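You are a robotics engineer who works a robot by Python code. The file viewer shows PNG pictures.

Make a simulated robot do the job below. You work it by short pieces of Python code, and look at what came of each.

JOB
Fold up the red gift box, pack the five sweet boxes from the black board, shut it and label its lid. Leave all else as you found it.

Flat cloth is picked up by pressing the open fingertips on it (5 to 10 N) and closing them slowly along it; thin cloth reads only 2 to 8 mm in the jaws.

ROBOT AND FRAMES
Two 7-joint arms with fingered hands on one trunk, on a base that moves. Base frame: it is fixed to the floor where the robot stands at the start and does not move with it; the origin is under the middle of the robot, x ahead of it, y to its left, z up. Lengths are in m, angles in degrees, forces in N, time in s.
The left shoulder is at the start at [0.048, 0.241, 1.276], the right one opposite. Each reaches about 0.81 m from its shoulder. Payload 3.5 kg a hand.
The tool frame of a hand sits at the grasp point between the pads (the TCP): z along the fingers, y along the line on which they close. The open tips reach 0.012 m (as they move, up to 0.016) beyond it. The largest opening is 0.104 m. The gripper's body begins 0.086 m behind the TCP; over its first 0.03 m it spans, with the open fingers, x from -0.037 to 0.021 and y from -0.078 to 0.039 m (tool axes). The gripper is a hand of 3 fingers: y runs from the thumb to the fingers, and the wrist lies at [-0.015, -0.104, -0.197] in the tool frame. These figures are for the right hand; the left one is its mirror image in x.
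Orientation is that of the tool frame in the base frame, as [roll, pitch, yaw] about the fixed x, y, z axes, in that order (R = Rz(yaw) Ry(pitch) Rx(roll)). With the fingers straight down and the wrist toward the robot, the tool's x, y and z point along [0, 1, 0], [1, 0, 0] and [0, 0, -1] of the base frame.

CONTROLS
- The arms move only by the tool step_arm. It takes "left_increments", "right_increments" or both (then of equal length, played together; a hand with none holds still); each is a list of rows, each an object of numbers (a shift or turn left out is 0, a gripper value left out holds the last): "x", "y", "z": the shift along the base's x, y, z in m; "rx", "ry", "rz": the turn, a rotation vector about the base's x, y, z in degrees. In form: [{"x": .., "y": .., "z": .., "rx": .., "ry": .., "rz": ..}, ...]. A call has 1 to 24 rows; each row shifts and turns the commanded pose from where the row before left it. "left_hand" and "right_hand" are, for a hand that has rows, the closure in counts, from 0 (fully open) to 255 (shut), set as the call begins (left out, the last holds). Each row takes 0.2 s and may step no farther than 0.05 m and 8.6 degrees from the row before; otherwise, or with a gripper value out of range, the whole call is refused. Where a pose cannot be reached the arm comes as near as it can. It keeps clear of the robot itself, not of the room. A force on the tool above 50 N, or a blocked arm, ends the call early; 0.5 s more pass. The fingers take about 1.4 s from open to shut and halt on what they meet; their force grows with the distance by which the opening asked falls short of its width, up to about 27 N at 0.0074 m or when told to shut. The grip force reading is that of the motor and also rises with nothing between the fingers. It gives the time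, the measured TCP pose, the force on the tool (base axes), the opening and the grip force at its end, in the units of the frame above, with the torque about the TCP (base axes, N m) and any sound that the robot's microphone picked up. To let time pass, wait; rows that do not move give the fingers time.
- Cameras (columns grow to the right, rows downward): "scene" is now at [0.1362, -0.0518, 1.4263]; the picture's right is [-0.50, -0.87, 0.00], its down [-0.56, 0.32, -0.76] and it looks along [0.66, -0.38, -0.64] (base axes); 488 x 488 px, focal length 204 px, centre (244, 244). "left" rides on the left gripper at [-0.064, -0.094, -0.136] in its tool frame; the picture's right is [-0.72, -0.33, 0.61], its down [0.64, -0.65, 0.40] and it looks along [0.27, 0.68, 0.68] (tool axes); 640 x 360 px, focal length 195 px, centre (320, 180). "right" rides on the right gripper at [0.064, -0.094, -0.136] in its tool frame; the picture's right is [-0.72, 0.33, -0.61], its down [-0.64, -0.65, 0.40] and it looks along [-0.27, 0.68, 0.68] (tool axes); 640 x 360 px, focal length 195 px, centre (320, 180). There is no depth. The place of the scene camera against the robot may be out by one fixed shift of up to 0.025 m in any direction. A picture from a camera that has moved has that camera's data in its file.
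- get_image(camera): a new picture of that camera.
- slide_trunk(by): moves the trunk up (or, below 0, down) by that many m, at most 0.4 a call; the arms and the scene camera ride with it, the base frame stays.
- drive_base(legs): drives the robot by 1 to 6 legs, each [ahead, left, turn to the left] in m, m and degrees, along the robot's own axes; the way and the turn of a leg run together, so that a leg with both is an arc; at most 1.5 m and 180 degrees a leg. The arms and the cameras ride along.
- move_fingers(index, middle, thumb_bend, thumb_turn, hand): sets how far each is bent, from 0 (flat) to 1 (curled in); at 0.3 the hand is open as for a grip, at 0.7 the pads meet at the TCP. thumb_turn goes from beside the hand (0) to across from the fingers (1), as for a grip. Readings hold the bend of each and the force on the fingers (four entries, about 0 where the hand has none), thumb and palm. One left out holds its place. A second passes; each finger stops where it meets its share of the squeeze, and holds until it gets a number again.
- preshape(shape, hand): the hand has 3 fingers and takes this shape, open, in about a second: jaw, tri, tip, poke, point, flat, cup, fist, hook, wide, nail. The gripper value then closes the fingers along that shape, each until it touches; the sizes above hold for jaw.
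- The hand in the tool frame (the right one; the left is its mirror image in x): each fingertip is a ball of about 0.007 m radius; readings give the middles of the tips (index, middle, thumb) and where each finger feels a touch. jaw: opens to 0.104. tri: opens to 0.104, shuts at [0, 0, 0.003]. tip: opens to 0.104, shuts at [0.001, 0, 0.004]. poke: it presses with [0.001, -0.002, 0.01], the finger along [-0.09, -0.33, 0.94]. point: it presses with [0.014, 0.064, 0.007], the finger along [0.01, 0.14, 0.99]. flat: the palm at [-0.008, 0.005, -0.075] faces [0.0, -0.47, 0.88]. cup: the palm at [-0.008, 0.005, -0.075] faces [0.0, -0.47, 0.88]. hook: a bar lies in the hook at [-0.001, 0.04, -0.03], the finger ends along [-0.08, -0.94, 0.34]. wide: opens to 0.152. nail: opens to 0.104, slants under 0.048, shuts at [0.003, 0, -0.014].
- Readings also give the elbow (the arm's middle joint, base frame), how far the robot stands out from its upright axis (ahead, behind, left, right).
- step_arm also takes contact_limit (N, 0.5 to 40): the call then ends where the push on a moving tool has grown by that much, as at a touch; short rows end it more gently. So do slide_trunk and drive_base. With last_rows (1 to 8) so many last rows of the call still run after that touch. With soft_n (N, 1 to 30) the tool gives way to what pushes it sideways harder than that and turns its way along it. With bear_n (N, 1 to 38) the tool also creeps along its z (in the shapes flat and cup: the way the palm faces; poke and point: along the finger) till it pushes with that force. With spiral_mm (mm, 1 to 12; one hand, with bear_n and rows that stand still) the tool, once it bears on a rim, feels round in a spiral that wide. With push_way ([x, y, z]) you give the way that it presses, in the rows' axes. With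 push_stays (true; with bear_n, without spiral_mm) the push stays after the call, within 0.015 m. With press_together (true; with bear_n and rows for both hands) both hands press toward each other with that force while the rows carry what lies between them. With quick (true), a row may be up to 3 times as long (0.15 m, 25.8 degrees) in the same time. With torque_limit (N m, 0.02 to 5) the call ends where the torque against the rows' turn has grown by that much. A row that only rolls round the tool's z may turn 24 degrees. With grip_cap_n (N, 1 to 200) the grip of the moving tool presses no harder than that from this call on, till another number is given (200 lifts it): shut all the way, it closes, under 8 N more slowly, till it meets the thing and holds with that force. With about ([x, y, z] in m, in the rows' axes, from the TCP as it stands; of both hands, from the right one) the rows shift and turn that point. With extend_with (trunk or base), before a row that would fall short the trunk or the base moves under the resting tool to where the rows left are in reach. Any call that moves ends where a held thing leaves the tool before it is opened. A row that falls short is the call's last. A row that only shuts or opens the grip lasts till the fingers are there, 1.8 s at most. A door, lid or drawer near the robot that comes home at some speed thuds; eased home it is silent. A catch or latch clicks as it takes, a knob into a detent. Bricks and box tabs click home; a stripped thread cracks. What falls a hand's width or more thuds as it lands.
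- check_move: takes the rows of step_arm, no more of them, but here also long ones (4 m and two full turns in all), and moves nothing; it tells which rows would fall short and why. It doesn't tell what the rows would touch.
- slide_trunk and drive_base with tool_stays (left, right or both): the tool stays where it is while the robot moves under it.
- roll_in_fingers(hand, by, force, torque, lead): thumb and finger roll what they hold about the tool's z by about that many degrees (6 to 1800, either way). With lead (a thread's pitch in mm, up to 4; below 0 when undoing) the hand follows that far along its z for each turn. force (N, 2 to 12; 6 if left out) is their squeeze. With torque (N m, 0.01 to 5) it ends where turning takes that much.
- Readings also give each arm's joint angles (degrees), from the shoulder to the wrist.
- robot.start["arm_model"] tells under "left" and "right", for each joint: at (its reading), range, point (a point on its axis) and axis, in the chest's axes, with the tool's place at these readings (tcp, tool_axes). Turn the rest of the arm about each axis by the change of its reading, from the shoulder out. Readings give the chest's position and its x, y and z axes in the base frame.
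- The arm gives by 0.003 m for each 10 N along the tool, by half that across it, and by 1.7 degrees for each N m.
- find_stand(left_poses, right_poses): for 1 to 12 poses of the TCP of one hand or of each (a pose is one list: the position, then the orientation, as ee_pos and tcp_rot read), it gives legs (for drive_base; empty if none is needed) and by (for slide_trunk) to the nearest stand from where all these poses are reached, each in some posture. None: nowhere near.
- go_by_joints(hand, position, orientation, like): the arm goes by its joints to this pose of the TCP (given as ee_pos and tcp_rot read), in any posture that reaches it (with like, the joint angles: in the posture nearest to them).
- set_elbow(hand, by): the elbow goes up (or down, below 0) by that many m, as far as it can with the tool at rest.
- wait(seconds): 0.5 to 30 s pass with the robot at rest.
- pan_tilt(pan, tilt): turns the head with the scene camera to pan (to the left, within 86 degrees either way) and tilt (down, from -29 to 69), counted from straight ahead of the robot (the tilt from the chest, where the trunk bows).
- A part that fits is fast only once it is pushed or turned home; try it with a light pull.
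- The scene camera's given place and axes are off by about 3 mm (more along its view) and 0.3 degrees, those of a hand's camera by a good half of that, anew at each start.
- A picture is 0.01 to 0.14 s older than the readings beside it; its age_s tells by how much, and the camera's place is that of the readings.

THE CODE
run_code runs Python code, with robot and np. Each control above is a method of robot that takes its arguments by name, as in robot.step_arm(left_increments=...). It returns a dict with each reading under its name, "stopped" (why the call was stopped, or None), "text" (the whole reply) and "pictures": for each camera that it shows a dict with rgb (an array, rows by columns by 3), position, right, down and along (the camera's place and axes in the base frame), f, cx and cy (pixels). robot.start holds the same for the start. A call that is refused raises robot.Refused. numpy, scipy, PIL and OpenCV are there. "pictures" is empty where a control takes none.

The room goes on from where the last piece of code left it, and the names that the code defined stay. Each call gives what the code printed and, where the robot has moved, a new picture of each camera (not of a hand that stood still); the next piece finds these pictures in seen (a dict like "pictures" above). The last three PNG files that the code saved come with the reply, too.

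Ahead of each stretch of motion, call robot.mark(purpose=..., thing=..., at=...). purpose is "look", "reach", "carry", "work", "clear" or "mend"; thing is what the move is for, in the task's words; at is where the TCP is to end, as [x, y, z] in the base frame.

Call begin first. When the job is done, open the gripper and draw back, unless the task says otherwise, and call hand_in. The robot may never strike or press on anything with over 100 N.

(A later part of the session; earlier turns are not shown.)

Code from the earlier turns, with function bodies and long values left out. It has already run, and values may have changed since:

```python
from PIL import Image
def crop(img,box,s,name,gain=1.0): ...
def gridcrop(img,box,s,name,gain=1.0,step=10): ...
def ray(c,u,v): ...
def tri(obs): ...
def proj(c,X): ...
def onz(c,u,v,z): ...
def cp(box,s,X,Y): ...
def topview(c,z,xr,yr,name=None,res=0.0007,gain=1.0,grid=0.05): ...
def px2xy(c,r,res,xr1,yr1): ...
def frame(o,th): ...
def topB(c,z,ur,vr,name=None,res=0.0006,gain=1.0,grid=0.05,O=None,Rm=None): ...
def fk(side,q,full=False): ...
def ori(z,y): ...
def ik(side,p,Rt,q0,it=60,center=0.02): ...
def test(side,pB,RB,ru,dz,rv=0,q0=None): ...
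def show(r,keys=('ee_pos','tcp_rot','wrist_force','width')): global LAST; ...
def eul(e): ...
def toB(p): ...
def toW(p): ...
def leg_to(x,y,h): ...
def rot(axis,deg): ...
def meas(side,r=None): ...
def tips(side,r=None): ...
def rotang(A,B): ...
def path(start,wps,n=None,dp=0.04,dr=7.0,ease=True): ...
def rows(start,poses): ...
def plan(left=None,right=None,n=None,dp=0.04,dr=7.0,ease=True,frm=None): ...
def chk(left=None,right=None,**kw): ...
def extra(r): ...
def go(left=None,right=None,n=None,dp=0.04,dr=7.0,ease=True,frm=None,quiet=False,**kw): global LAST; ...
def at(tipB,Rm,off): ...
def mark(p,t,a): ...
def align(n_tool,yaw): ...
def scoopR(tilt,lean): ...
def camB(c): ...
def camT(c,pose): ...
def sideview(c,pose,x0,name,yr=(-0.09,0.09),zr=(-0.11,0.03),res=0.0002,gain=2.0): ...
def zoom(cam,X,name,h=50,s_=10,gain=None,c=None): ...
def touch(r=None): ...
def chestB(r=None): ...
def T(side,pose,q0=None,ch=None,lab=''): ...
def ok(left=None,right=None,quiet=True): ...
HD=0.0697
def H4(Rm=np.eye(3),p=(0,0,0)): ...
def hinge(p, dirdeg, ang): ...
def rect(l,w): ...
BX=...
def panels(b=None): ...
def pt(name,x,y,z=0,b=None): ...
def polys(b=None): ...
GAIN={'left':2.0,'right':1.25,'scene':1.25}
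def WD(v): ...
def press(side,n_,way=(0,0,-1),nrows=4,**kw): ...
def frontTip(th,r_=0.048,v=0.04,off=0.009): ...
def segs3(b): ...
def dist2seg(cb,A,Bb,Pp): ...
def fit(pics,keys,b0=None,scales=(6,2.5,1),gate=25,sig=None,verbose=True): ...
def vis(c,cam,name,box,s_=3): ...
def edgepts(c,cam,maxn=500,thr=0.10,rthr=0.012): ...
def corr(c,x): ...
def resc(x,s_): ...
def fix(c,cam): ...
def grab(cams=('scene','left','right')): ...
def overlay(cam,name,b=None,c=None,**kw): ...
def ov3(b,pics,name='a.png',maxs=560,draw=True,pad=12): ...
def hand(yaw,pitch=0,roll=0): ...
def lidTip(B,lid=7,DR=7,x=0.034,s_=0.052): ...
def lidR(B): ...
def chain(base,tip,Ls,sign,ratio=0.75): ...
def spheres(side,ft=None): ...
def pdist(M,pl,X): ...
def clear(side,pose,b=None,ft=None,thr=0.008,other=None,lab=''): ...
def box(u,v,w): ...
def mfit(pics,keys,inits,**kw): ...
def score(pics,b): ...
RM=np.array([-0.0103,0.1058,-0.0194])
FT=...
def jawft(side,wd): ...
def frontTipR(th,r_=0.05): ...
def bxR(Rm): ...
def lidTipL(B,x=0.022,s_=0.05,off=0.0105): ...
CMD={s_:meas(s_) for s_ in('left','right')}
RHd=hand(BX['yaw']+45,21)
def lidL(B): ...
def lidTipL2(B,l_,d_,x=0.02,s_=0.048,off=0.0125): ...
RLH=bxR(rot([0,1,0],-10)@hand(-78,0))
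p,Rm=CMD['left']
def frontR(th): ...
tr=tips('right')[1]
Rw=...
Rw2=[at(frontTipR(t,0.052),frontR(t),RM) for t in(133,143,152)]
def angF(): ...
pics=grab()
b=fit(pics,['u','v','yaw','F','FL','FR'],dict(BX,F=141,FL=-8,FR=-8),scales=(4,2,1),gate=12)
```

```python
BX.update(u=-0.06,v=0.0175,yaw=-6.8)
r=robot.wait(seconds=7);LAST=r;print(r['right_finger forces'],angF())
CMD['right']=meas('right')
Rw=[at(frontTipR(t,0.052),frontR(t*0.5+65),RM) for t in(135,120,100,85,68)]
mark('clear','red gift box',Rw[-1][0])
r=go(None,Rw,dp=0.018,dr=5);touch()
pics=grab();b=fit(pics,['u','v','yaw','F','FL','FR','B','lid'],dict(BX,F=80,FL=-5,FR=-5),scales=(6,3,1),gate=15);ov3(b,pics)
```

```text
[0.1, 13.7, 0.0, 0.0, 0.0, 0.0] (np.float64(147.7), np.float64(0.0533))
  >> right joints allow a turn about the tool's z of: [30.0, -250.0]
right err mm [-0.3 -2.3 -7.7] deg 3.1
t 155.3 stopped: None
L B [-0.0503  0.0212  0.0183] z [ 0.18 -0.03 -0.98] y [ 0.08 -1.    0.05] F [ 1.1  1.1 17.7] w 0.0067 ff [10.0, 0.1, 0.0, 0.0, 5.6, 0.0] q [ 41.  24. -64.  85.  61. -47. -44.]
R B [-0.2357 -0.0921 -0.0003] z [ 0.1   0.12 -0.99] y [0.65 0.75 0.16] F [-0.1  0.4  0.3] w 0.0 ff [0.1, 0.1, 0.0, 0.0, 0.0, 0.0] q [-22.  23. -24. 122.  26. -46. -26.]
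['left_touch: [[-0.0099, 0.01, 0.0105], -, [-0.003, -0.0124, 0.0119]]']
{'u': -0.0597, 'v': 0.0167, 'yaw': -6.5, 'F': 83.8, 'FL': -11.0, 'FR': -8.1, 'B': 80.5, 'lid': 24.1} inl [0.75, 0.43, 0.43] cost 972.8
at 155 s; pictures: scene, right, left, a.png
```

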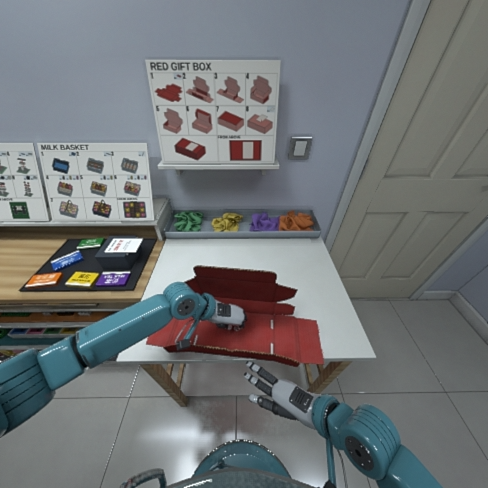

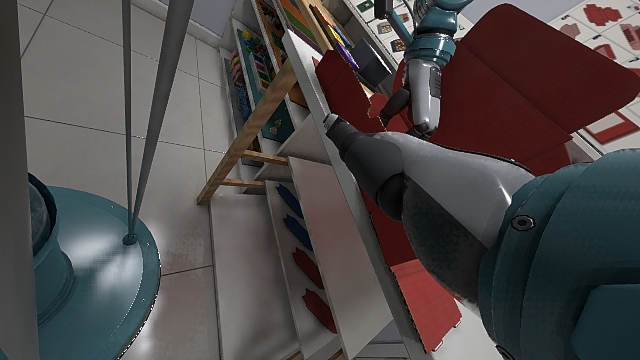

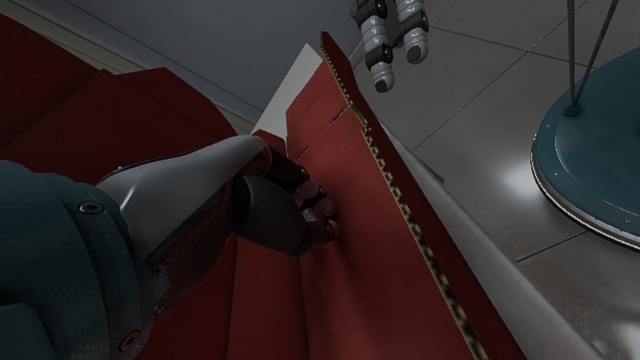

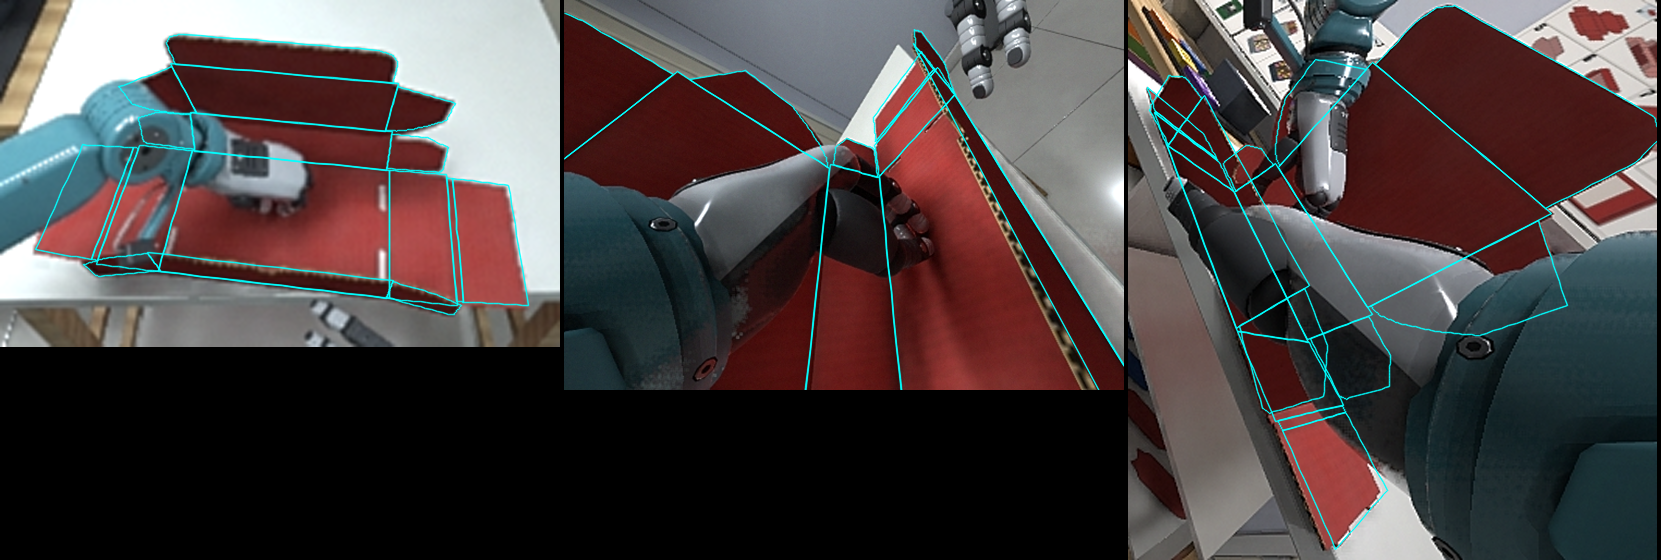

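```python
BX.update(b)
def contact(side,panel,x,y,Rm,off,b,ft=None,gap=0.0):
    M,pl=panels(b)[panel];n=-M[:3,2];nm,Pp,rs=spheres(side,ft);off=np.array(off)
    d=0.06
    while d>-0.03:
        p=(M@[x,y,0,1])[:3]+n*d-Rm@off
        g=(pdist(M,pl,p+Pp@Rm.T)-rs).min()-0.0005-gap
        if g<2e-4: break
        d-=max(g*0.8,2e-4)
    return (p,Rm)
def shift(ps,d): return (ps[0]+np.array(d,float),ps[1])
LH2=(box(0.0,0.048,0.0115),RLH)
def earF(a,gap=0): 
    Rm=hand(BX['yaw']+np.interp(a,[-10,60,135],[60,70,85]),np.interp(a,[-10,60,135],[-5,-15,-25]))
    return contact('right','FR',np.interp(a,[0,90,135],[0.048,0.052,0.056]),-0.038,Rm,RM,dict(BX,FR=a,F=85),FT['flatR'],gap)
def earB(a,gap=0):
    Rm=hand(BX['yaw']+np.interp(a,[0,45,90,135],[92,80,60,42]),np.interp(a,[0,45,135],[0,-4,-10]))
    return contact('right','BR',np.interp(a,[0,45,90,135],[0.054,0.048,0.042,0.05]),0.036,Rm,RM,dict(BX,BR=a,B=83),FT['flatR'],gap)
q=None
for a in(-8,30,60,90,115,135):
    ps=earF(a);clear('right',ps,dict(BX,FR=a,F=85),FT['flatR'],other=(LH2,),lab=f'F{a} tip {(ps[0]+ps[1]@RM).round(3)}');q=T('right',ps,q0=q)
for a in(-2,30,60,90,115,135):
    ps=earB(a);clear('right',ps,dict(BX,BR=a,FR=78,B=83),FT['flatR'],other=(LH2,),lab=f'B{a} tip {(ps[0]+ps[1]@RM).round(3)}');q=T('right',ps,q0=q)
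clear('left',LH2,dict(BX,FR=78,BR=78),thr=0.02)
```

```text
F-8 tip [-0.167 -0.134  0.04 ] [(1, 'FR', 'middle2'), (1, 'FR', 'middletip')]
 [-19.  46. -17. 130.  41. -58. -19.] e 0.0 0.0 margin 14 elbow [-0.51 -0.45  0.27] wrist [-0.29 -0.28  0.24]
F30 tip [-0.135 -0.139  0.043] [(1, 'FR', 'middletip'), (2, 'FR', 'middle2')]
 [ -0.  51. -27. 125.  49. -65. -18.] e 0.0 0.0 margin 19 elbow [-0.44 -0.47  0.28] wrist [-0.23 -0.28  0.26]
F60 tip [-0.111 -0.128  0.045] [(1, 'FR', 'middletip'), (2, 'FR', 'middle2')]
 [ 17.  51. -40. 120.  52. -71. -17.] e 0.0 0.0 margin 24 elbow [-0.38 -0.46  0.28] wrist [-0.19 -0.26  0.27]
F90 tip [-0.095 -0.106  0.046] [(1, 'FR', 'middletip'), (2, 'FR', 'index2'), (2, 'FR', 'middle2'), (4, 'FR', 'indextip')]
 [ 32.  48. -53. 114.  56. -75. -18.] e 0.0 0.0 margin 30 elbow [-0.33 -0.45  0.29] wrist [-0.15 -0.23  0.28]
F115 tip [-0.089 -0.089  0.046] [(1, 'FR', 'index2'), (3, 'FR', 'indextip'), (7, 'FR', 'middletip')]
 [ 44.  45. -64. 110.  59. -76. -18.] e 0.0 0.0 margin 34 elbow [-0.29 -0.43  0.31] wrist [-0.13 -0.21  0.29]
F135 tip [-0.088 -0.073  0.046] [(1, 'FR', 'index2'), (2, 'FR', 'indextip')]
 [ 53.  42. -73. 108.  61. -76. -17.] e 0.0 0.0 margin 36 elbow [-0.26 -0.42  0.32] wrist [-0.12 -0.18  0.3 ]
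B-2 tip [ 0.03  -0.163  0.035] [(1, 'BR', 'index2'), (2, 'BR', 'indextip')]
 [ 50.  34. -54.  50.  97. -69. -90.] e 0.0 0.0 margin 46 elbow [-0.24 -0.39  0.31] wrist [ 0.   -0.37  0.21]
B30 tip [-0.009 -0.162  0.04 ] [(1, 'BR', 'index2'), (1, 'BR', 'indextip')]
 [ 40.  47. -53.  78.  90. -59. -67.] e 0.0 0.0 margin 56 elbow [-0.3  -0.44  0.31] wrist [-0.06 -0.36  0.23]
B60 tip [-0.034 -0.142  0.043] [(1, 'BR', 'index2'), (1, 'BR', 'indextip')]
 [ 34.  53. -55.  98.  75. -51. -38.] e 0.0 0.0 margin 46 elbow [-0.33 -0.47  0.31] wrist [-0.12 -0.32  0.24]
B90 tip [-0.042 -0.114  0.045] [(1, 'BR', 'index2'), (1, 'BR', 'indextip'), (3, 'BR', 'middletip'), (5, 'BR', 'middle2')]
 [ 30.  52. -56. 111.  52. -53.  -5.] e 0.0 0.0 margin 33 elbow [-0.34 -0.46  0.3 ] wrist [-0.16 -0.26  0.25]
B115 tip [-0.044 -0.091  0.045] [(1, 'BR', 'middletip'), (3, 'BR', 'middle2'), (6, 'BR', 'index2'), (6, 'BR', 'indextip')]
 [ 28.  46. -57. 116.  37. -61.  15.] e 0.0 0.0 margin 28 elbow [-0.34 -0.44  0.28] wrist [-0.18 -0.21  0.25]
B135 tip [-0.038 -0.074  0.045] [(1, 'BR', 'middletip'), (4, 'BR', 'middle2')]
 [ 30.  40. -60. 117.  29. -69.  28.] e 0.0 0.0 margin 27 elbow [-0.33 -0.42  0.26] wrist [-0.19 -0.17  0.26]
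 [(1, 'base', 'indextip'), (1, 'base', 'thumbtip'), (3, 'base', 'middletip'), (3, 'table', 'thumbtip'), (7, 'base', 'index2'), (7, 'base', 'thumb2'), (8, 'base', 'middle2')]
at 155 s; pictures: none, as the robot has not moved
```

```python
CMD={s_:meas(s_) for s_ in('left','right')}
BX['u']-=0.015
pl,Rl=CMD['left'];tr=tips('right')[1]
pre=earF(-8,0.012)
Rw=[at(tr+[-0.022,-0.03,0.005],CMD['right'][1],RM),pre]
Lw=[(pl+[-0.017,0,-0.004],Rl)]
mark('carry','red gift box',Lw[0][0])
if ok(Lw,Rw):
    r=go(Lw,Rw,dp=0.02,dr=5);touch()
    pics=grab();b=fit(pics,['u','v','yaw','F','FR','B','lid'],BX,scales=(6,3,1),gate=15);ov3(b,pics)
```

```text
>> left joints allow a turn about the tool's z of: [150.0, -80.0]
  >> right joints allow a turn about the tool's z of: [30.0, -250.0]
  >> stopped in row 2 (left hand): the held thing left the tool; the commanded pose is now the measured one
left err mm [19.1 -0.   4.1] deg 0.7
right err mm [ 29.3 119.3 -29.9] deg 14.7
t 156.1 stopped: stopped in row 2 (left hand): the held thing left the tool; the commanded pose is now the measured one
L B [-0.0481  0.0212  0.0184] z [ 0.18 -0.04 -0.98] y [ 0.09 -0.99  0.06] F [0.3 1.3 5.6] w 0.0027 ff [4.8, 0.0, 0.0, 0.0, 0.9, 0.0] q [ 40.  24. -64.  86.  61. -47. -44.]
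R B [-0.2355 -0.0924 -0.0004] z [ 0.09  0.12 -0.99] y [0.65 0.75 0.15] F [-0.6  0.2 -0.2] w 0.0 ff [0.0, 0.0, 0.0, 0.0, 0.0, 0.0] q [-22.  23. -24. 122.  26. -46. -25.]
['left_touch: [[-0.0097, 0.0092, 0.012], -, [-0.0045, -0.012, 0.0113]]']
{'u': -0.0611, 'v': 0.0172, 'yaw': -6.4, 'F': 85.4, 'FR': -7.6, 'B': 80.0, 'lid': 24.1} inl [0.81, 0.37, 0.44] cost 1015.7
at 156 s; pictures: scene, left, a.png
```

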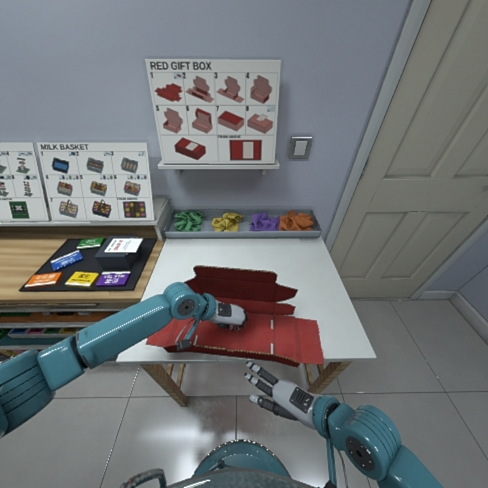

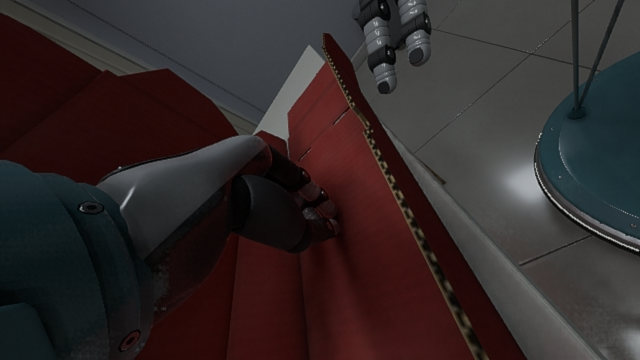

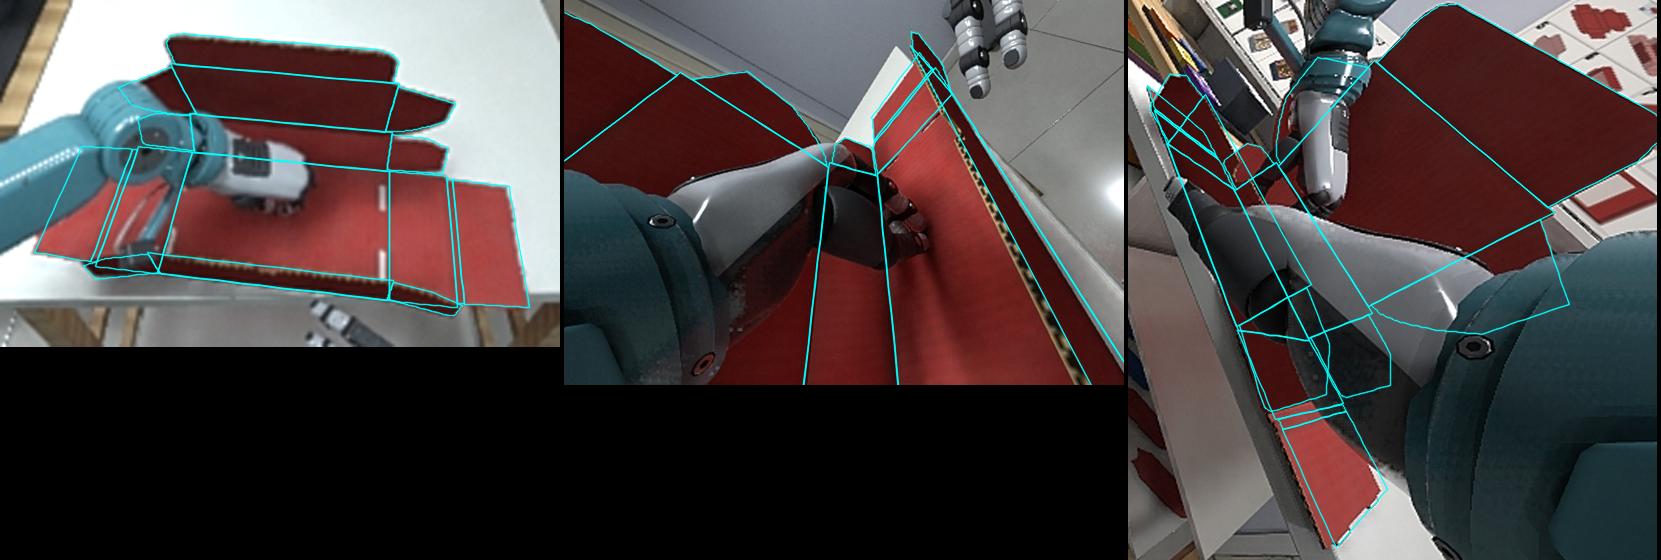

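```python
pl,Rl=CMD['left']
Lw=[(pl+[-0.003,0,-0.003],Rl),(pl+[-0.018,0,-0.003],Rl)]
r=go(Lw,Rw,dp=0.02,dr=5);touch()
pics=grab();b=fit(pics,['u','v','yaw','F','FR','B','lid'],BX,scales=(6,3,1),gate=15);ov3(b,pics)
```

```text
>> left joints allow a turn about the tool's z of: [160.0, -80.0]
  >> right joints allow a turn about the tool's z of: [60.0, -250.0]
left err mm [ 2.  -3.2  3.6] deg 0.5
right err mm [ 0.4 -0.5  1.5] deg 0.1
t 158.3 stopped: None
L B [-0.0642  0.018   0.019 ] z [ 0.19 -0.04 -0.98] y [ 0.08 -0.99  0.06] F [ 0.8  1.1 10.3] w 0.0036 ff [1.9, 0.0, 0.0, 0.1, 7.7, 0.0] q [ 39.  25. -64.  89.  58. -47. -41.]
R B [-0.2644 -0.2123  0.031 ] z [-0.05 -0.08 -1.  ] y [ 0.59  0.8  -0.09] F [-0.3  0.2  1. ] w 0.0 ff [0.0, 0.1, 0.0, 0.0, 0.1, 0.1] q [-27.  43. -12. 133.  38. -58. -22.]
['left_touch: [[-0.0098, 0.0099, 0.0121], -, [-0.0041, -0.013, 0.0122]]']
{'u': -0.0638, 'v': 0.0172, 'yaw': -6.1, 'F': 74.7, 'FR': -4.8, 'B': 79.3, 'lid': 21.7} inl [0.71, 0.43, 0.43] cost 1083.6
at 158 s; pictures: scene, right, left, a.png
```

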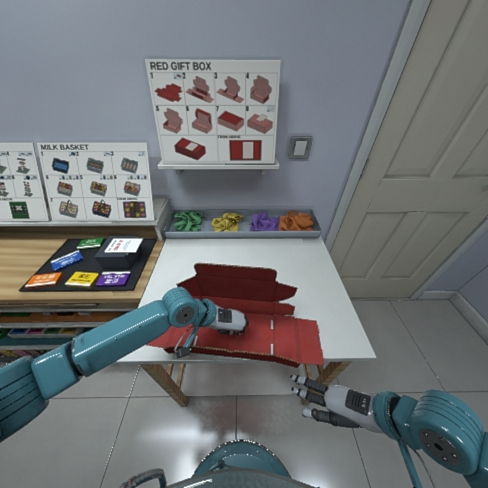

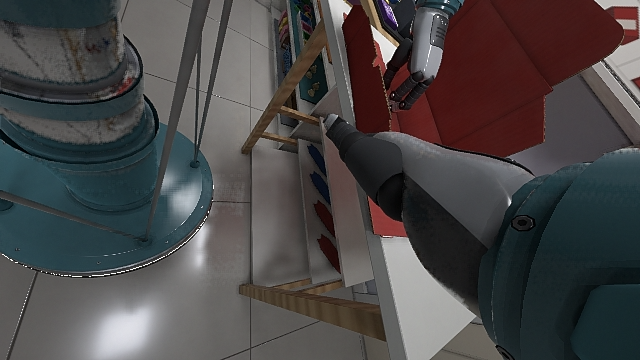

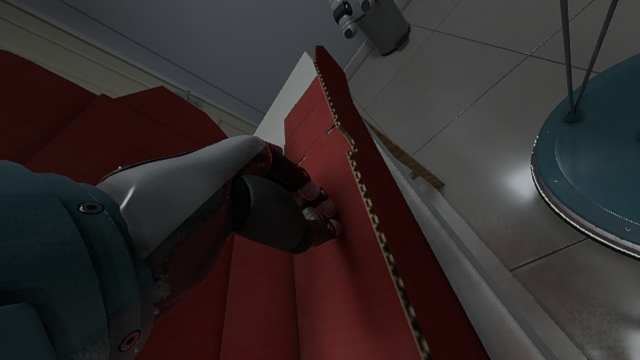

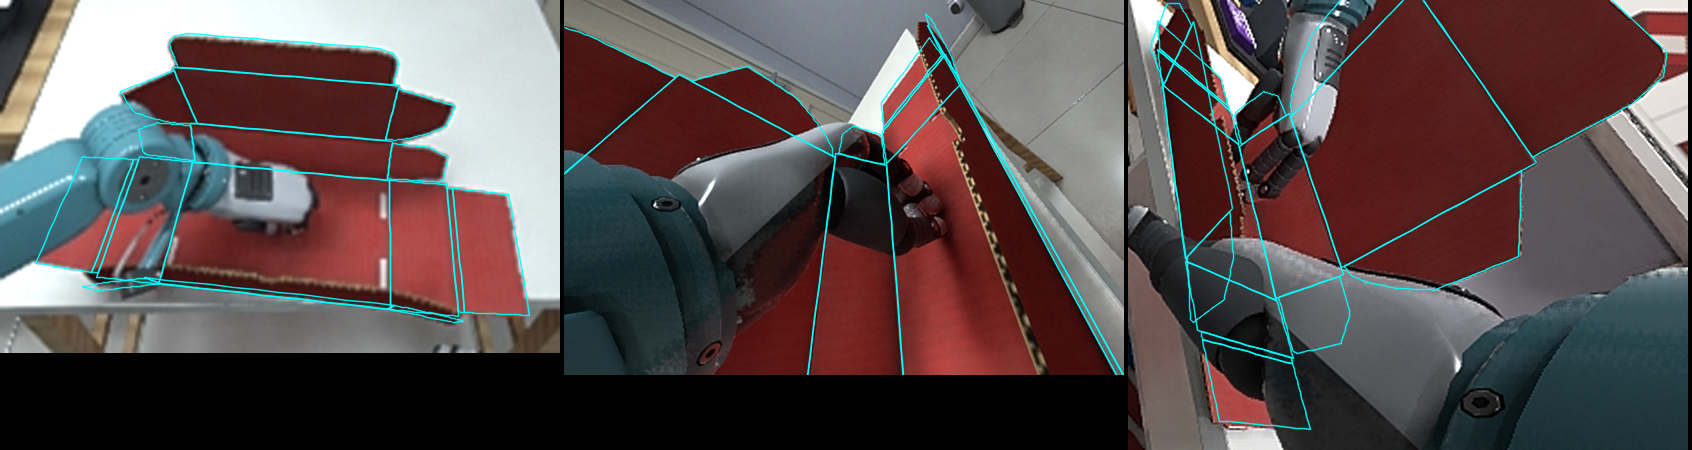

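```python
BX.update(u=-0.0625,F=85,B=80,lid=23.5)
b=fit(pics,['u','v','yaw','F','FR','B','lid'],BX,scales=(2,1),gate=6);BX.update(b)
ims=[topB(pics[k],0.002,(-0.2,-0.05),(-0.3,-0.08),None,res=0.0004,gain=GAIN[k],grid=0.02) for k in('scene','right','left')]
Image.fromarray(np.hstack(ims)).save('a.png');print(polys()['IR'],polys()['OR'])
```

```text
{'u': -0.0616, 'v': 0.017, 'yaw': -6.2, 'F': 83.6, 'FR': -8.2, 'B': 79.8, 'lid': 22.0} inl [0.88, 0.57, 0.58] cost 618.3
[[-0.1479 -0.1667  0.0066]
 [-0.1517 -0.2296  0.0091]
 [-0.0264 -0.2432  0.0091]
 [-0.0167 -0.1809  0.0066]] [[-0.144  -0.0938  0.0037]
 [-0.1512 -0.1598  0.0064]
 [-0.012  -0.1749  0.0064]
 [-0.0048 -0.1088  0.0037]]
at 158 s; pictures: a.png
```

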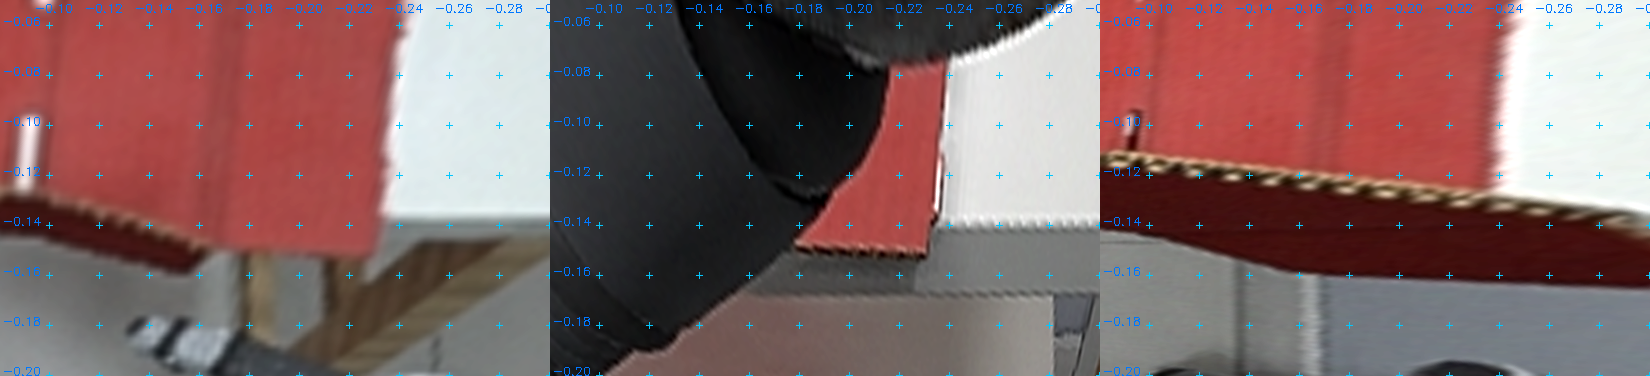

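```python
BX.update(OR=0,F=84,B=80,lid=23)
CMD['left']=meas('left');pl,Rl=CMD['left']
LH2=(box(0.0,0.048,0.0135),RLH)
mark('work','red gift box',LH2[0])
r=go([(pl+[0,0.004,0.006],Rl),shift(LH2,[0,-0.004,0.008]),LH2],dp=0.012,quiet=True)
r=press('left',16,nrows=5)
Rw=[earF(a) for a in(-8,15,40,65,90,112,135)]
mark('work','red gift box',Rw[-1][0])
if ok(None,Rw):
    r=go(None,Rw,dp=0.014,dr=5);touch();print(tips('right'))
    pics=grab();b=fit(pics,['u','v','yaw','F','FR'],dict(BX,FR=130,F=80),scales=(4,2,1),gate=12);ov3(b,pics)
```

```text
>> left joints allow a turn about the tool's z of: [160.0, -90.0]
  >> left joints allow a turn about the tool's z of: [160.0, -90.0]
t 161.5 stopped: None
L B [-0.0598  0.0646  0.0181] z [ 0.17 -0.02 -0.99] y [ 0.08 -1.    0.04] F [-1.7  0.8 16.9] w 0.0035 ff [2.7, 0.1, 0.0, 0.0, 13.9, 0.0] q [ 39.  31. -62.  90.  65. -48. -48.]
R B [-0.2649 -0.2123  0.0308] z [-0.05 -0.08 -1.  ] y [ 0.59  0.8  -0.09] F [0.3 0.9 0.4] w 0.0 ff [0.1, 0.1, 0.0, 0.0, 0.1, 0.0] q [-27.  43. -12. 133.  38. -58. -22.]
  >> right joints allow a turn about the tool's z of: [130.0, -170.0]
right err mm [-1.3  0.2  0.2] deg 0.2
t 164.8 stopped: None
L B [-0.0592  0.0654  0.019 ] z [ 0.17 -0.02 -0.99] y [ 0.08 -1.    0.03] F [-2.2  0.4 15.8] w 0.0041 ff [4.6, 0.1, 0.0, 0.0, 11.8, 0.0] q [ 39.  30. -63.  90.  65. -48. -48.]
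R B [-0.1207 -0.1728  0.0737] z [-0.08 -0.41 -0.91] y [ 0.18  0.89 -0.42] F [-0.4 -0.7 -0.1] w 0.0 ff [0.9, 0.0, 0.0, 0.0, 0.0, 0.0] q [ 29.  29. -40. 108.  45. -97. -32.]
['left_touch: [[-0.01, 0.0116, 0.0119], -, [-0.0022, -0.0141, 0.012]]', 'right_touch: [[0.0159, 0.1027, -0.0219], -, -]']
[[-0.1127 -0.0783  0.0527]
 [-0.0898 -0.0725  0.0459]
 [-0.1461 -0.0944  0.0915]]
{'u': -0.0614, 'v': 0.0172, 'yaw': -6.5, 'F': 80.7, 'FR': 129.5} inl [0.72, 0.48, 0.36] cost 927.3
at 166 s; pictures: scene, right, left, a.png
```

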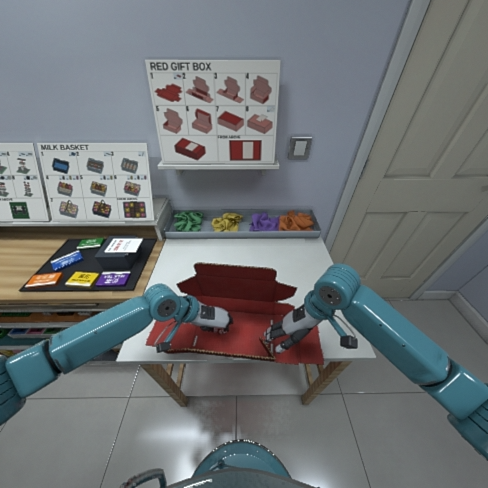

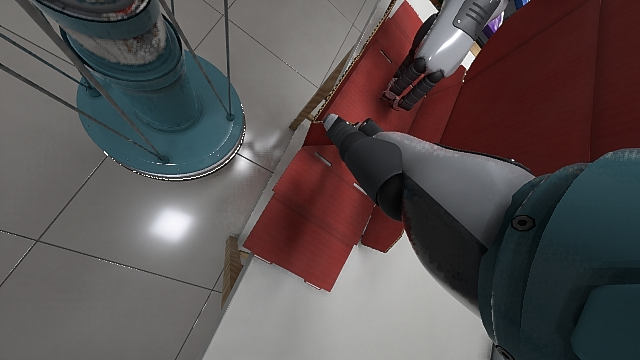

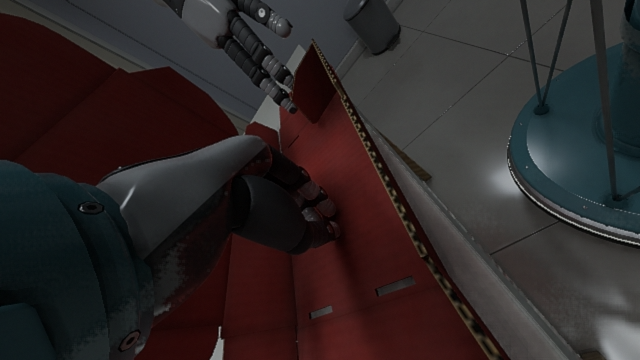

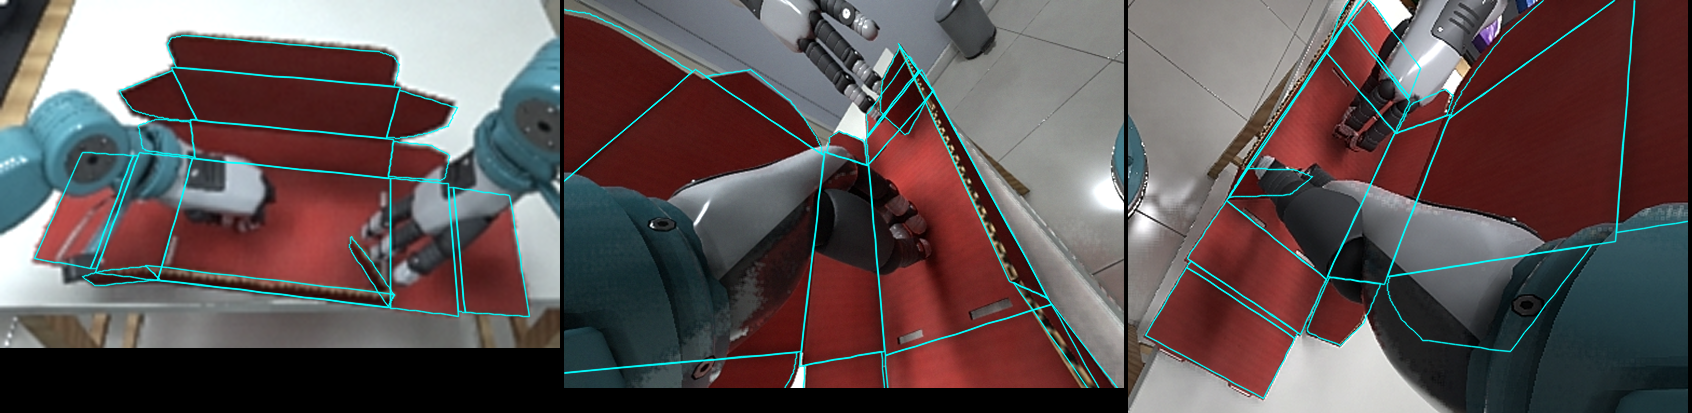

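```python
BX.update(u=-0.0614,v=0.0172,yaw=-6.4)
r=go(None,[earF(150)],dp=0.008,n=5);touch()
r=robot.wait(seconds=1.5);LAST=r
preB=earB(-2,0.012)
Rw=[earF(a,0.002) for a in(125,100,75,58)]+[at(box(-0.01,-0.215,0.045),hand(BX['yaw']+85,-5),RM),shift(preB,[-0.003,-0.035,0.002]),preB]
bb=dict(BX,FR=80)
for ps in path(Rw[3],Rw[4:],dp=0.02,dr=12): clear('right',ps,bb,thr=0.008)
mark('reach','red gift box',preB[0])
if ok(None,Rw):
    r=go(None,Rw,dp=0.025,dr=6);touch();print(tips('right'))
    pics=grab();b=fit(pics,['u','v','yaw','F','FR','BR','B'],dict(BX,FR=82,F=82),scales=(6,3,1),gate=15);ov3(b,pics)
```

```text
>> right joints allow a turn about the tool's z of: [120.0, -170.0]
right err mm [-0.8  0.2  1.8] deg 0.2
t 167.2 stopped: None
L B [-0.0591  0.065   0.0192] z [ 0.16 -0.03 -0.99] y [ 0.07 -1.    0.04] F [-2.7 -0.  16.2] w 0.0038 ff [8.8, 0.1, 0.0, 0.0, 7.3, 0.0] q [ 39.  30. -63.  90.  66. -48. -48.]
R B [-0.124  -0.1604  0.0749] z [-0.09 -0.41 -0.91] y [ 0.18  0.89 -0.42] F [ 1.4 -0.   0. ] w 0.0 ff [0.7, 0.0, 0.1, 0.0, 0.1, 0.0] q [ 29.  27. -41. 109.  44. -97. -30.]
['left_touch: [[-0.0098, 0.0098, 0.0118], -, [-0.0033, -0.014, 0.0128]]', 'right_touch: [[0.0162, 0.1038, -0.0242], -, -]']
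 []
 []
 []
 []
 []
 []
 []
 []
 []
 []
 []
 []
 []
 []
 []
  >> right joints allow a turn about the tool's z of: [210.0, -10.0]
right err mm [ 1.5 -0.7  2.6] deg 0.2
t 172.4 stopped: None
L B [-0.0596  0.0657  0.0183] z [ 0.16 -0.02 -0.99] y [ 0.08 -1.    0.04] F [-2.   0.5 15.2] w 0.0045 ff [8.4, 0.1, 0.0, 0.0, 6.8, 0.0] q [ 39.  31. -62.  90.  66. -48. -48.]
R B [ 0.024  -0.2691  0.0168] z [-0. -0. -1.] y [ 0.08  1.   -0.  ] F [ 0.3  0.4 -0.8] w 0.0 ff [0.0, 0.1, 0.0, 0.1, 0.0, 0.0] q [ 46.  25. -28.  44.  75. -79. -93.]
['left_touch: [[-0.0098, 0.0087, 0.0117], -, [-0.0033, -0.0133, 0.0117]]']
[[ 0.0195 -0.1722  0.0397]
 [ 0.0423 -0.1641  0.0351]
 [-0.0116 -0.2084  0.0633]]
{'u': -0.0603, 'v': 0.0167, 'yaw': -6.3, 'F': 84.2, 'FR': 74.1, 'BR': -1.7, 'B': 79.4} inl [0.75, 0.31, 0.45] cost 1031.2
at 172 s; pictures: scene, right, a.png
```

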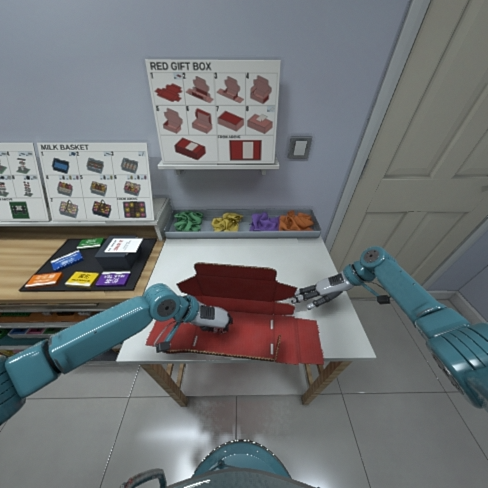

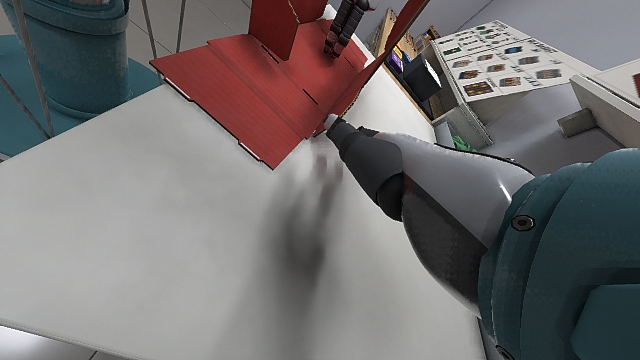

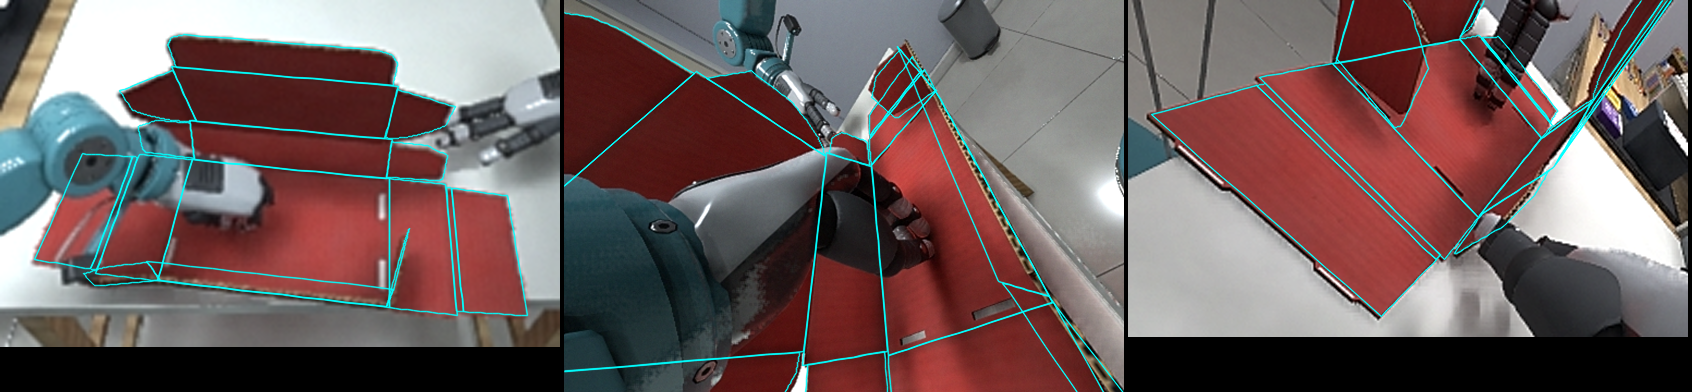

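```python
BX.update(u=-0.0607,v=0.017,yaw=-6.3,F=81,FR=74,B=80)
def earB(a,gap=0):
    Rm=hand(BX['yaw']+np.interp(a,[0,45,90,150],[92,80,60,38]),np.interp(a,[0,45,150],[0,-4,-12]))
    return contact('right','BR',np.interp(a,[0,45,90,150],[0.043,0.04,0.04,0.05]),0.036,Rm,RM,dict(BX,BR=a,B=np.interp(a,[0,15,90,140],[80,86,81,76])),FT['flatR'],gap)
Rw=[earB(-2,0.008)]+[earB(a) for a in(10,35,60,85,110,130,150)]
for ps,a in zip(Rw,(-2,10,35,60,85,110,130,150)): clear('right',ps,dict(BX,BR=a),thr=0.006,other=(meas('left'),),lab=str(a))
mark('work','red gift box',Rw[-1][0])
if ok(None,Rw):
    r=go(None,Rw,dp=0.014,dr=5);touch();print(tips('right'))
    pics=grab();b=fit(pics,['u','v','yaw','F','FR','BR','B'],dict(BX,BR=140,B=77),scales=(5,2,1),gate=12);ov3(b,pics)
```

```text
-2 []
10 [(-3, 'BR', 'index2'), (-1, 'BR', 'indextip')]
35 [(-3, 'BR', 'index2'), (-2, 'BR', 'indextip')]
60 [(-1, 'BR', 'index2'), (-1, 'BR', 'indextip')]
85 [(-1, 'BR', 'indextip'), (0, 'BR', 'index2'), (4, 'BR', 'middletip')]
110 [(0, 'BR', 'middletip'), (3, 'BR', 'indextip'), (4, 'BR', 'index2'), (4, 'BR', 'middle2')]
130 [(-1, 'BR', 'middletip'), (3, 'BR', 'middle2')]
150 [(-2, 'BR', 'middletip'), (2, 'BR', 'middle2')]
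  >> right joints allow a turn about the tool's z of: [60.0, -200.0]
right err mm [-0.8  0.4  0.7] deg 0.4
t 176.8 stopped: None
L B [-0.0589  0.0664  0.018 ] z [ 0.16 -0.02 -0.99] y [ 0.08 -1.    0.04] F [-0.7  1.2 14.7] w 0.0066 ff [8.6, 0.0, 0.1, 0.0, 6.4, 0.0] q [ 39.  31. -62.  90.  66. -48. -48.]
R B [-0.1213 -0.1125  0.0504] z [-0.17 -0.11 -0.98] y [ 0.84  0.51 -0.2 ] F [-0.9 -1.   0.1] w 0.0959 ff [0.1, 0.6, 0.0, 0.0, 0.0, 0.0] q [ 12.  18. -32. 115.  18. -85.   7.]
['left_touch: [[-0.0098, 0.0109, 0.0121], -, [-0.0039, -0.0127, 0.0126]]', 'right_touch: [-, [-0.0137, 0.1147, -0.0194], -]']
[[-0.0433 -0.0505  0.0534]
 [-0.0243 -0.0648  0.047 ]
 [-0.0862 -0.0437  0.0842]]
{'u': -0.0578, 'v': 0.017, 'yaw': -6.8, 'F': 81.6, 'FR': 71.5, 'BR': 149.7, 'B': 69.6} inl [0.61, 0.39, 0.27] cost 1043.6
at 177 s; pictures: scene, right, a.png
```

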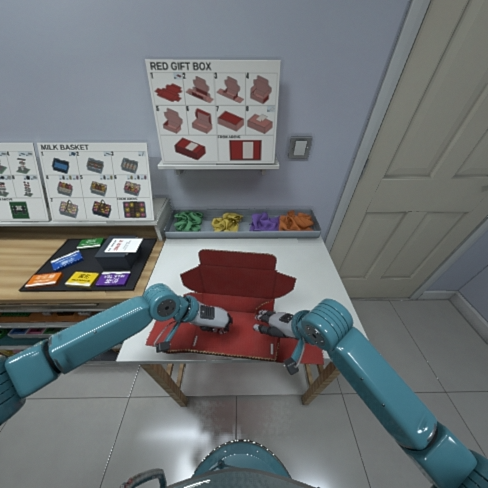

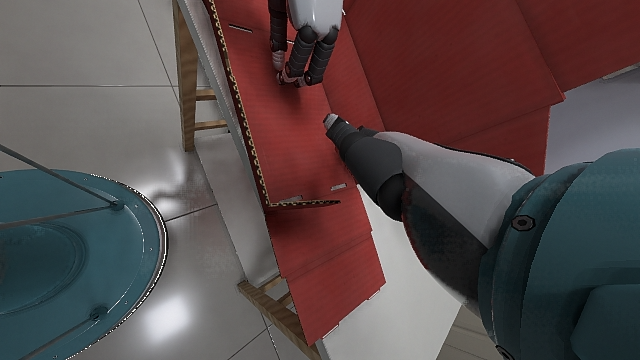

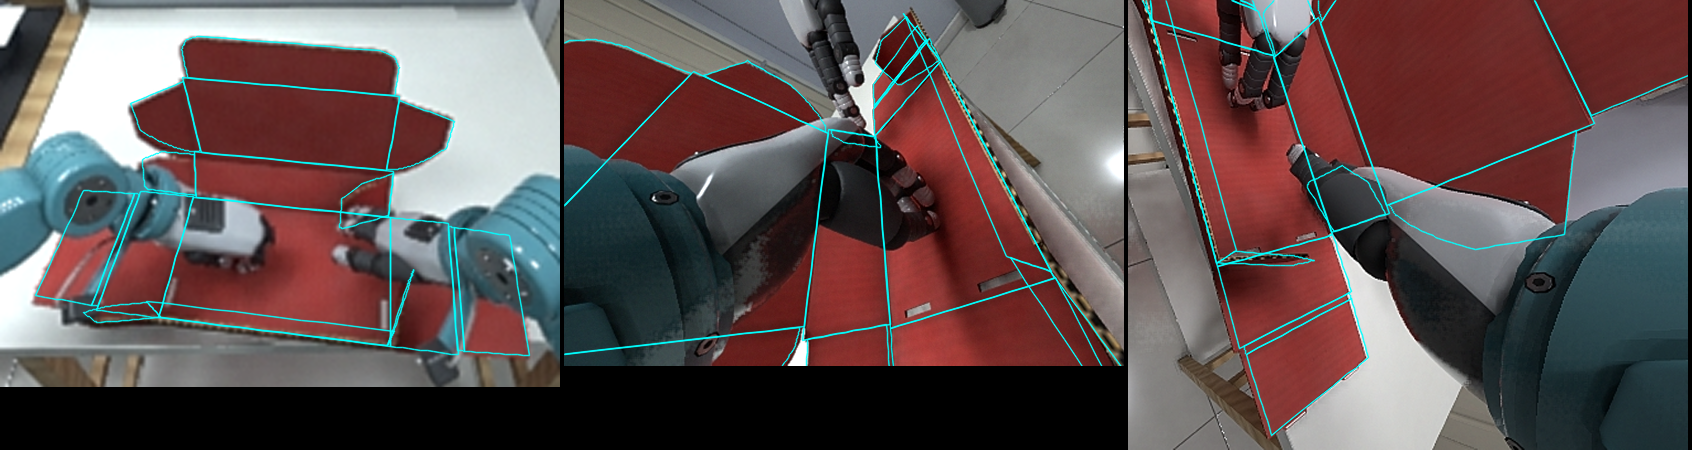

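```python
BX.update(u=-0.0595,v=0.017,yaw=-6.5)
RSd=hand(32,40)
Rw=[earB(a,0.002) for a in(130,105,80,62)]+[at(box(0.0,-0.2,0.05),hand(58,5),RM),at([-0.14,-0.225,0.045],hand(40,28),RM),at([-0.172,-0.218,0.015],RSd,RM),at([-0.168,-0.215,-0.014],RSd,RM)]
bb=dict(BX,BR=78,B=80)
for ps in path(Rw[3],Rw[4:],dp=0.025,dr=12): clear('right',ps,bb,thr=0.008)
mark('reach','red gift box',Rw[-1][0])
if ok(None,Rw):
    r=go(None,Rw,dp=0.025,dr=6);touch();print(tips('right'))
    pics=grab();b=fit(pics,['u','v','yaw','F','FR','BR','B','lid','DR'],dict(BX,BR=78,B=79),scales=(6,3,1),gate=15);ov3(b,pics)
    print(polys(b)['DR'].round(3),polys(b)['IR'])
```

```text
[]
 []
 []
 []
 []
 []
 []
 []
 []
 []
 []
  >> right joints allow a turn about the tool's z of: [40.0, -310.0]
right err mm [ 1.7 -1.5 -0.5] deg 0.2
t 181.1 stopped: None
L B [-0.0584  0.0651  0.0186] z [ 0.16 -0.03 -0.99] y [ 0.08 -1.    0.04] F [-0.3  1.2 14.6] w 0.0051 ff [11.6, 0.0, 0.1, 0.1, 3.4, 0.0] q [ 39.  31. -62.  90.  66. -48. -48.]
R B [-0.2299 -0.2441 -0.0974] z [ 0.55  0.34 -0.76] y [0.65 0.41 0.65] F [-0.6 -0.5  0.6] w 0.0959 ff [0.0, 0.1, 0.1, 0.0, 0.0, 0.0] q [ -23.    6.   16.   70.  123.  -58. -135.]
['left_touch: [[-0.0101, 0.0101, 0.0122], -, [-0.0026, -0.0134, 0.0124]]']
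[[-0.1867 -0.2026 -0.0178]
 [-0.167  -0.217  -0.0135]
 [-0.2395 -0.2024 -0.0248]]
{'u': -0.0584, 'v': 0.0186, 'yaw': -6.4, 'F': 76.3, 'FR': 75.9, 'BR': 73.9, 'B': 70.9, 'lid': 34.2, 'DR': -11.4} inl [0.63, 0.5, 0.43] cost 1039.8
[[ 0.019 -0.099  0.069]
 [ 0.02  -0.111  0.072]
 [ 0.018 -0.124  0.083]
 [ 0.014 -0.141  0.104]
 [ 0.009 -0.154  0.126]
 [-0.003 -0.152  0.173]
 [-0.013 -0.095  0.19 ]] [[-0.1454 -0.1648  0.0037]
 [-0.1495 -0.2277  0.0037]
 [-0.0243 -0.2418  0.0037]
 [-0.0142 -0.1795  0.0037]]
at 181 s; pictures: scene, right, a.png
```

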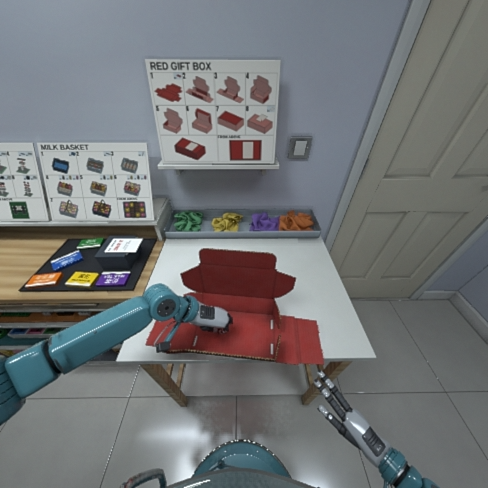

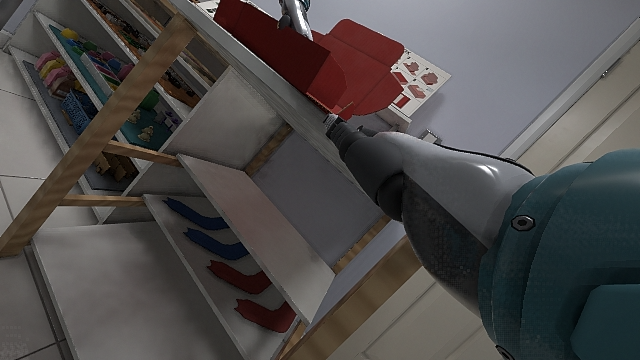

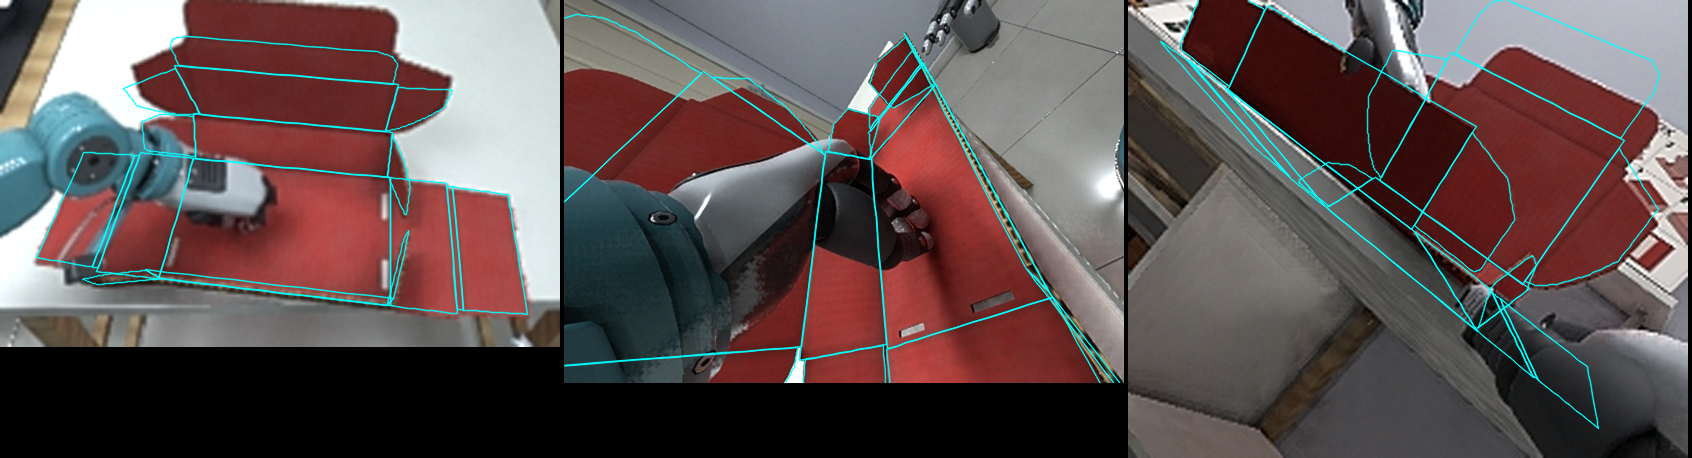

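```python
b=fit(pics,['u','v','yaw','F','FR','BR','B','lid','DR'],dict(BX,BR=75,B=70,F=78,lid=22),scales=(3,1),gate=8);BX.update(b)
CMD['right']=meas('right');p,Rm=CMD['right']
mark('work','red gift box',p+[0.022,0,0])
r=go(None,[(p+[0.024,0,0],Rm)],dp=0.003,ease=False,contact_limit=2.0);touch();print(tips('right'))
```

```text
{'u': -0.0593, 'v': 0.0186, 'yaw': -6.4, 'F': 77.1, 'FR': 76.0, 'BR': 74.2, 'B': 70.0, 'lid': 20.3, 'DR': 1.5} inl [0.81, 0.68, 0.68] cost 534.8
  >> right joints allow a turn about the tool's z of: [40.0, -310.0]
  >> stopped in row 8 (right hand): the force on the tool changed by as much as was asked; the commanded pose now lies on the row's line, as far along as the tool got
right err mm [-1.5  1.8  1.4] deg 0.1
t 183.5 stopped: stopped in row 8 (right hand): the force on the tool changed by as much as was asked; the commanded pose now lies on the row's line, as far along as the tool got
L B [-0.0588  0.065   0.0186] z [ 0.16 -0.03 -0.99] y [ 0.08 -1.    0.04] F [-1.5  0.3 14.3] w 0.0046 ff [11.2, 0.0, 0.1, 0.0, 3.6, 0.0] q [ 39.  31. -62.  90.  66. -48. -48.]
R B [-0.2074 -0.2423 -0.096 ] z [ 0.55  0.34 -0.76] y [0.65 0.41 0.64] F [-0.6  0.9 -0.7] w 0.0959 ff [0.0, 1.1, 0.0, 0.0, 0.0, 0.1] q [ -20.    7.   16.   69.  122.  -56. -133.]
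['left_touch: [[-0.0107, 0.0094, 0.0115], -, [-0.0029, -0.0135, 0.0122]]', 'right_touch: [-, [-0.0147, 0.1138, -0.0183], -]']
[[-0.1642 -0.2007 -0.0165]
 [-0.1437 -0.2139 -0.013 ]
 [-0.2169 -0.2006 -0.0234]]
at 184 s; pictures: scene, right
```

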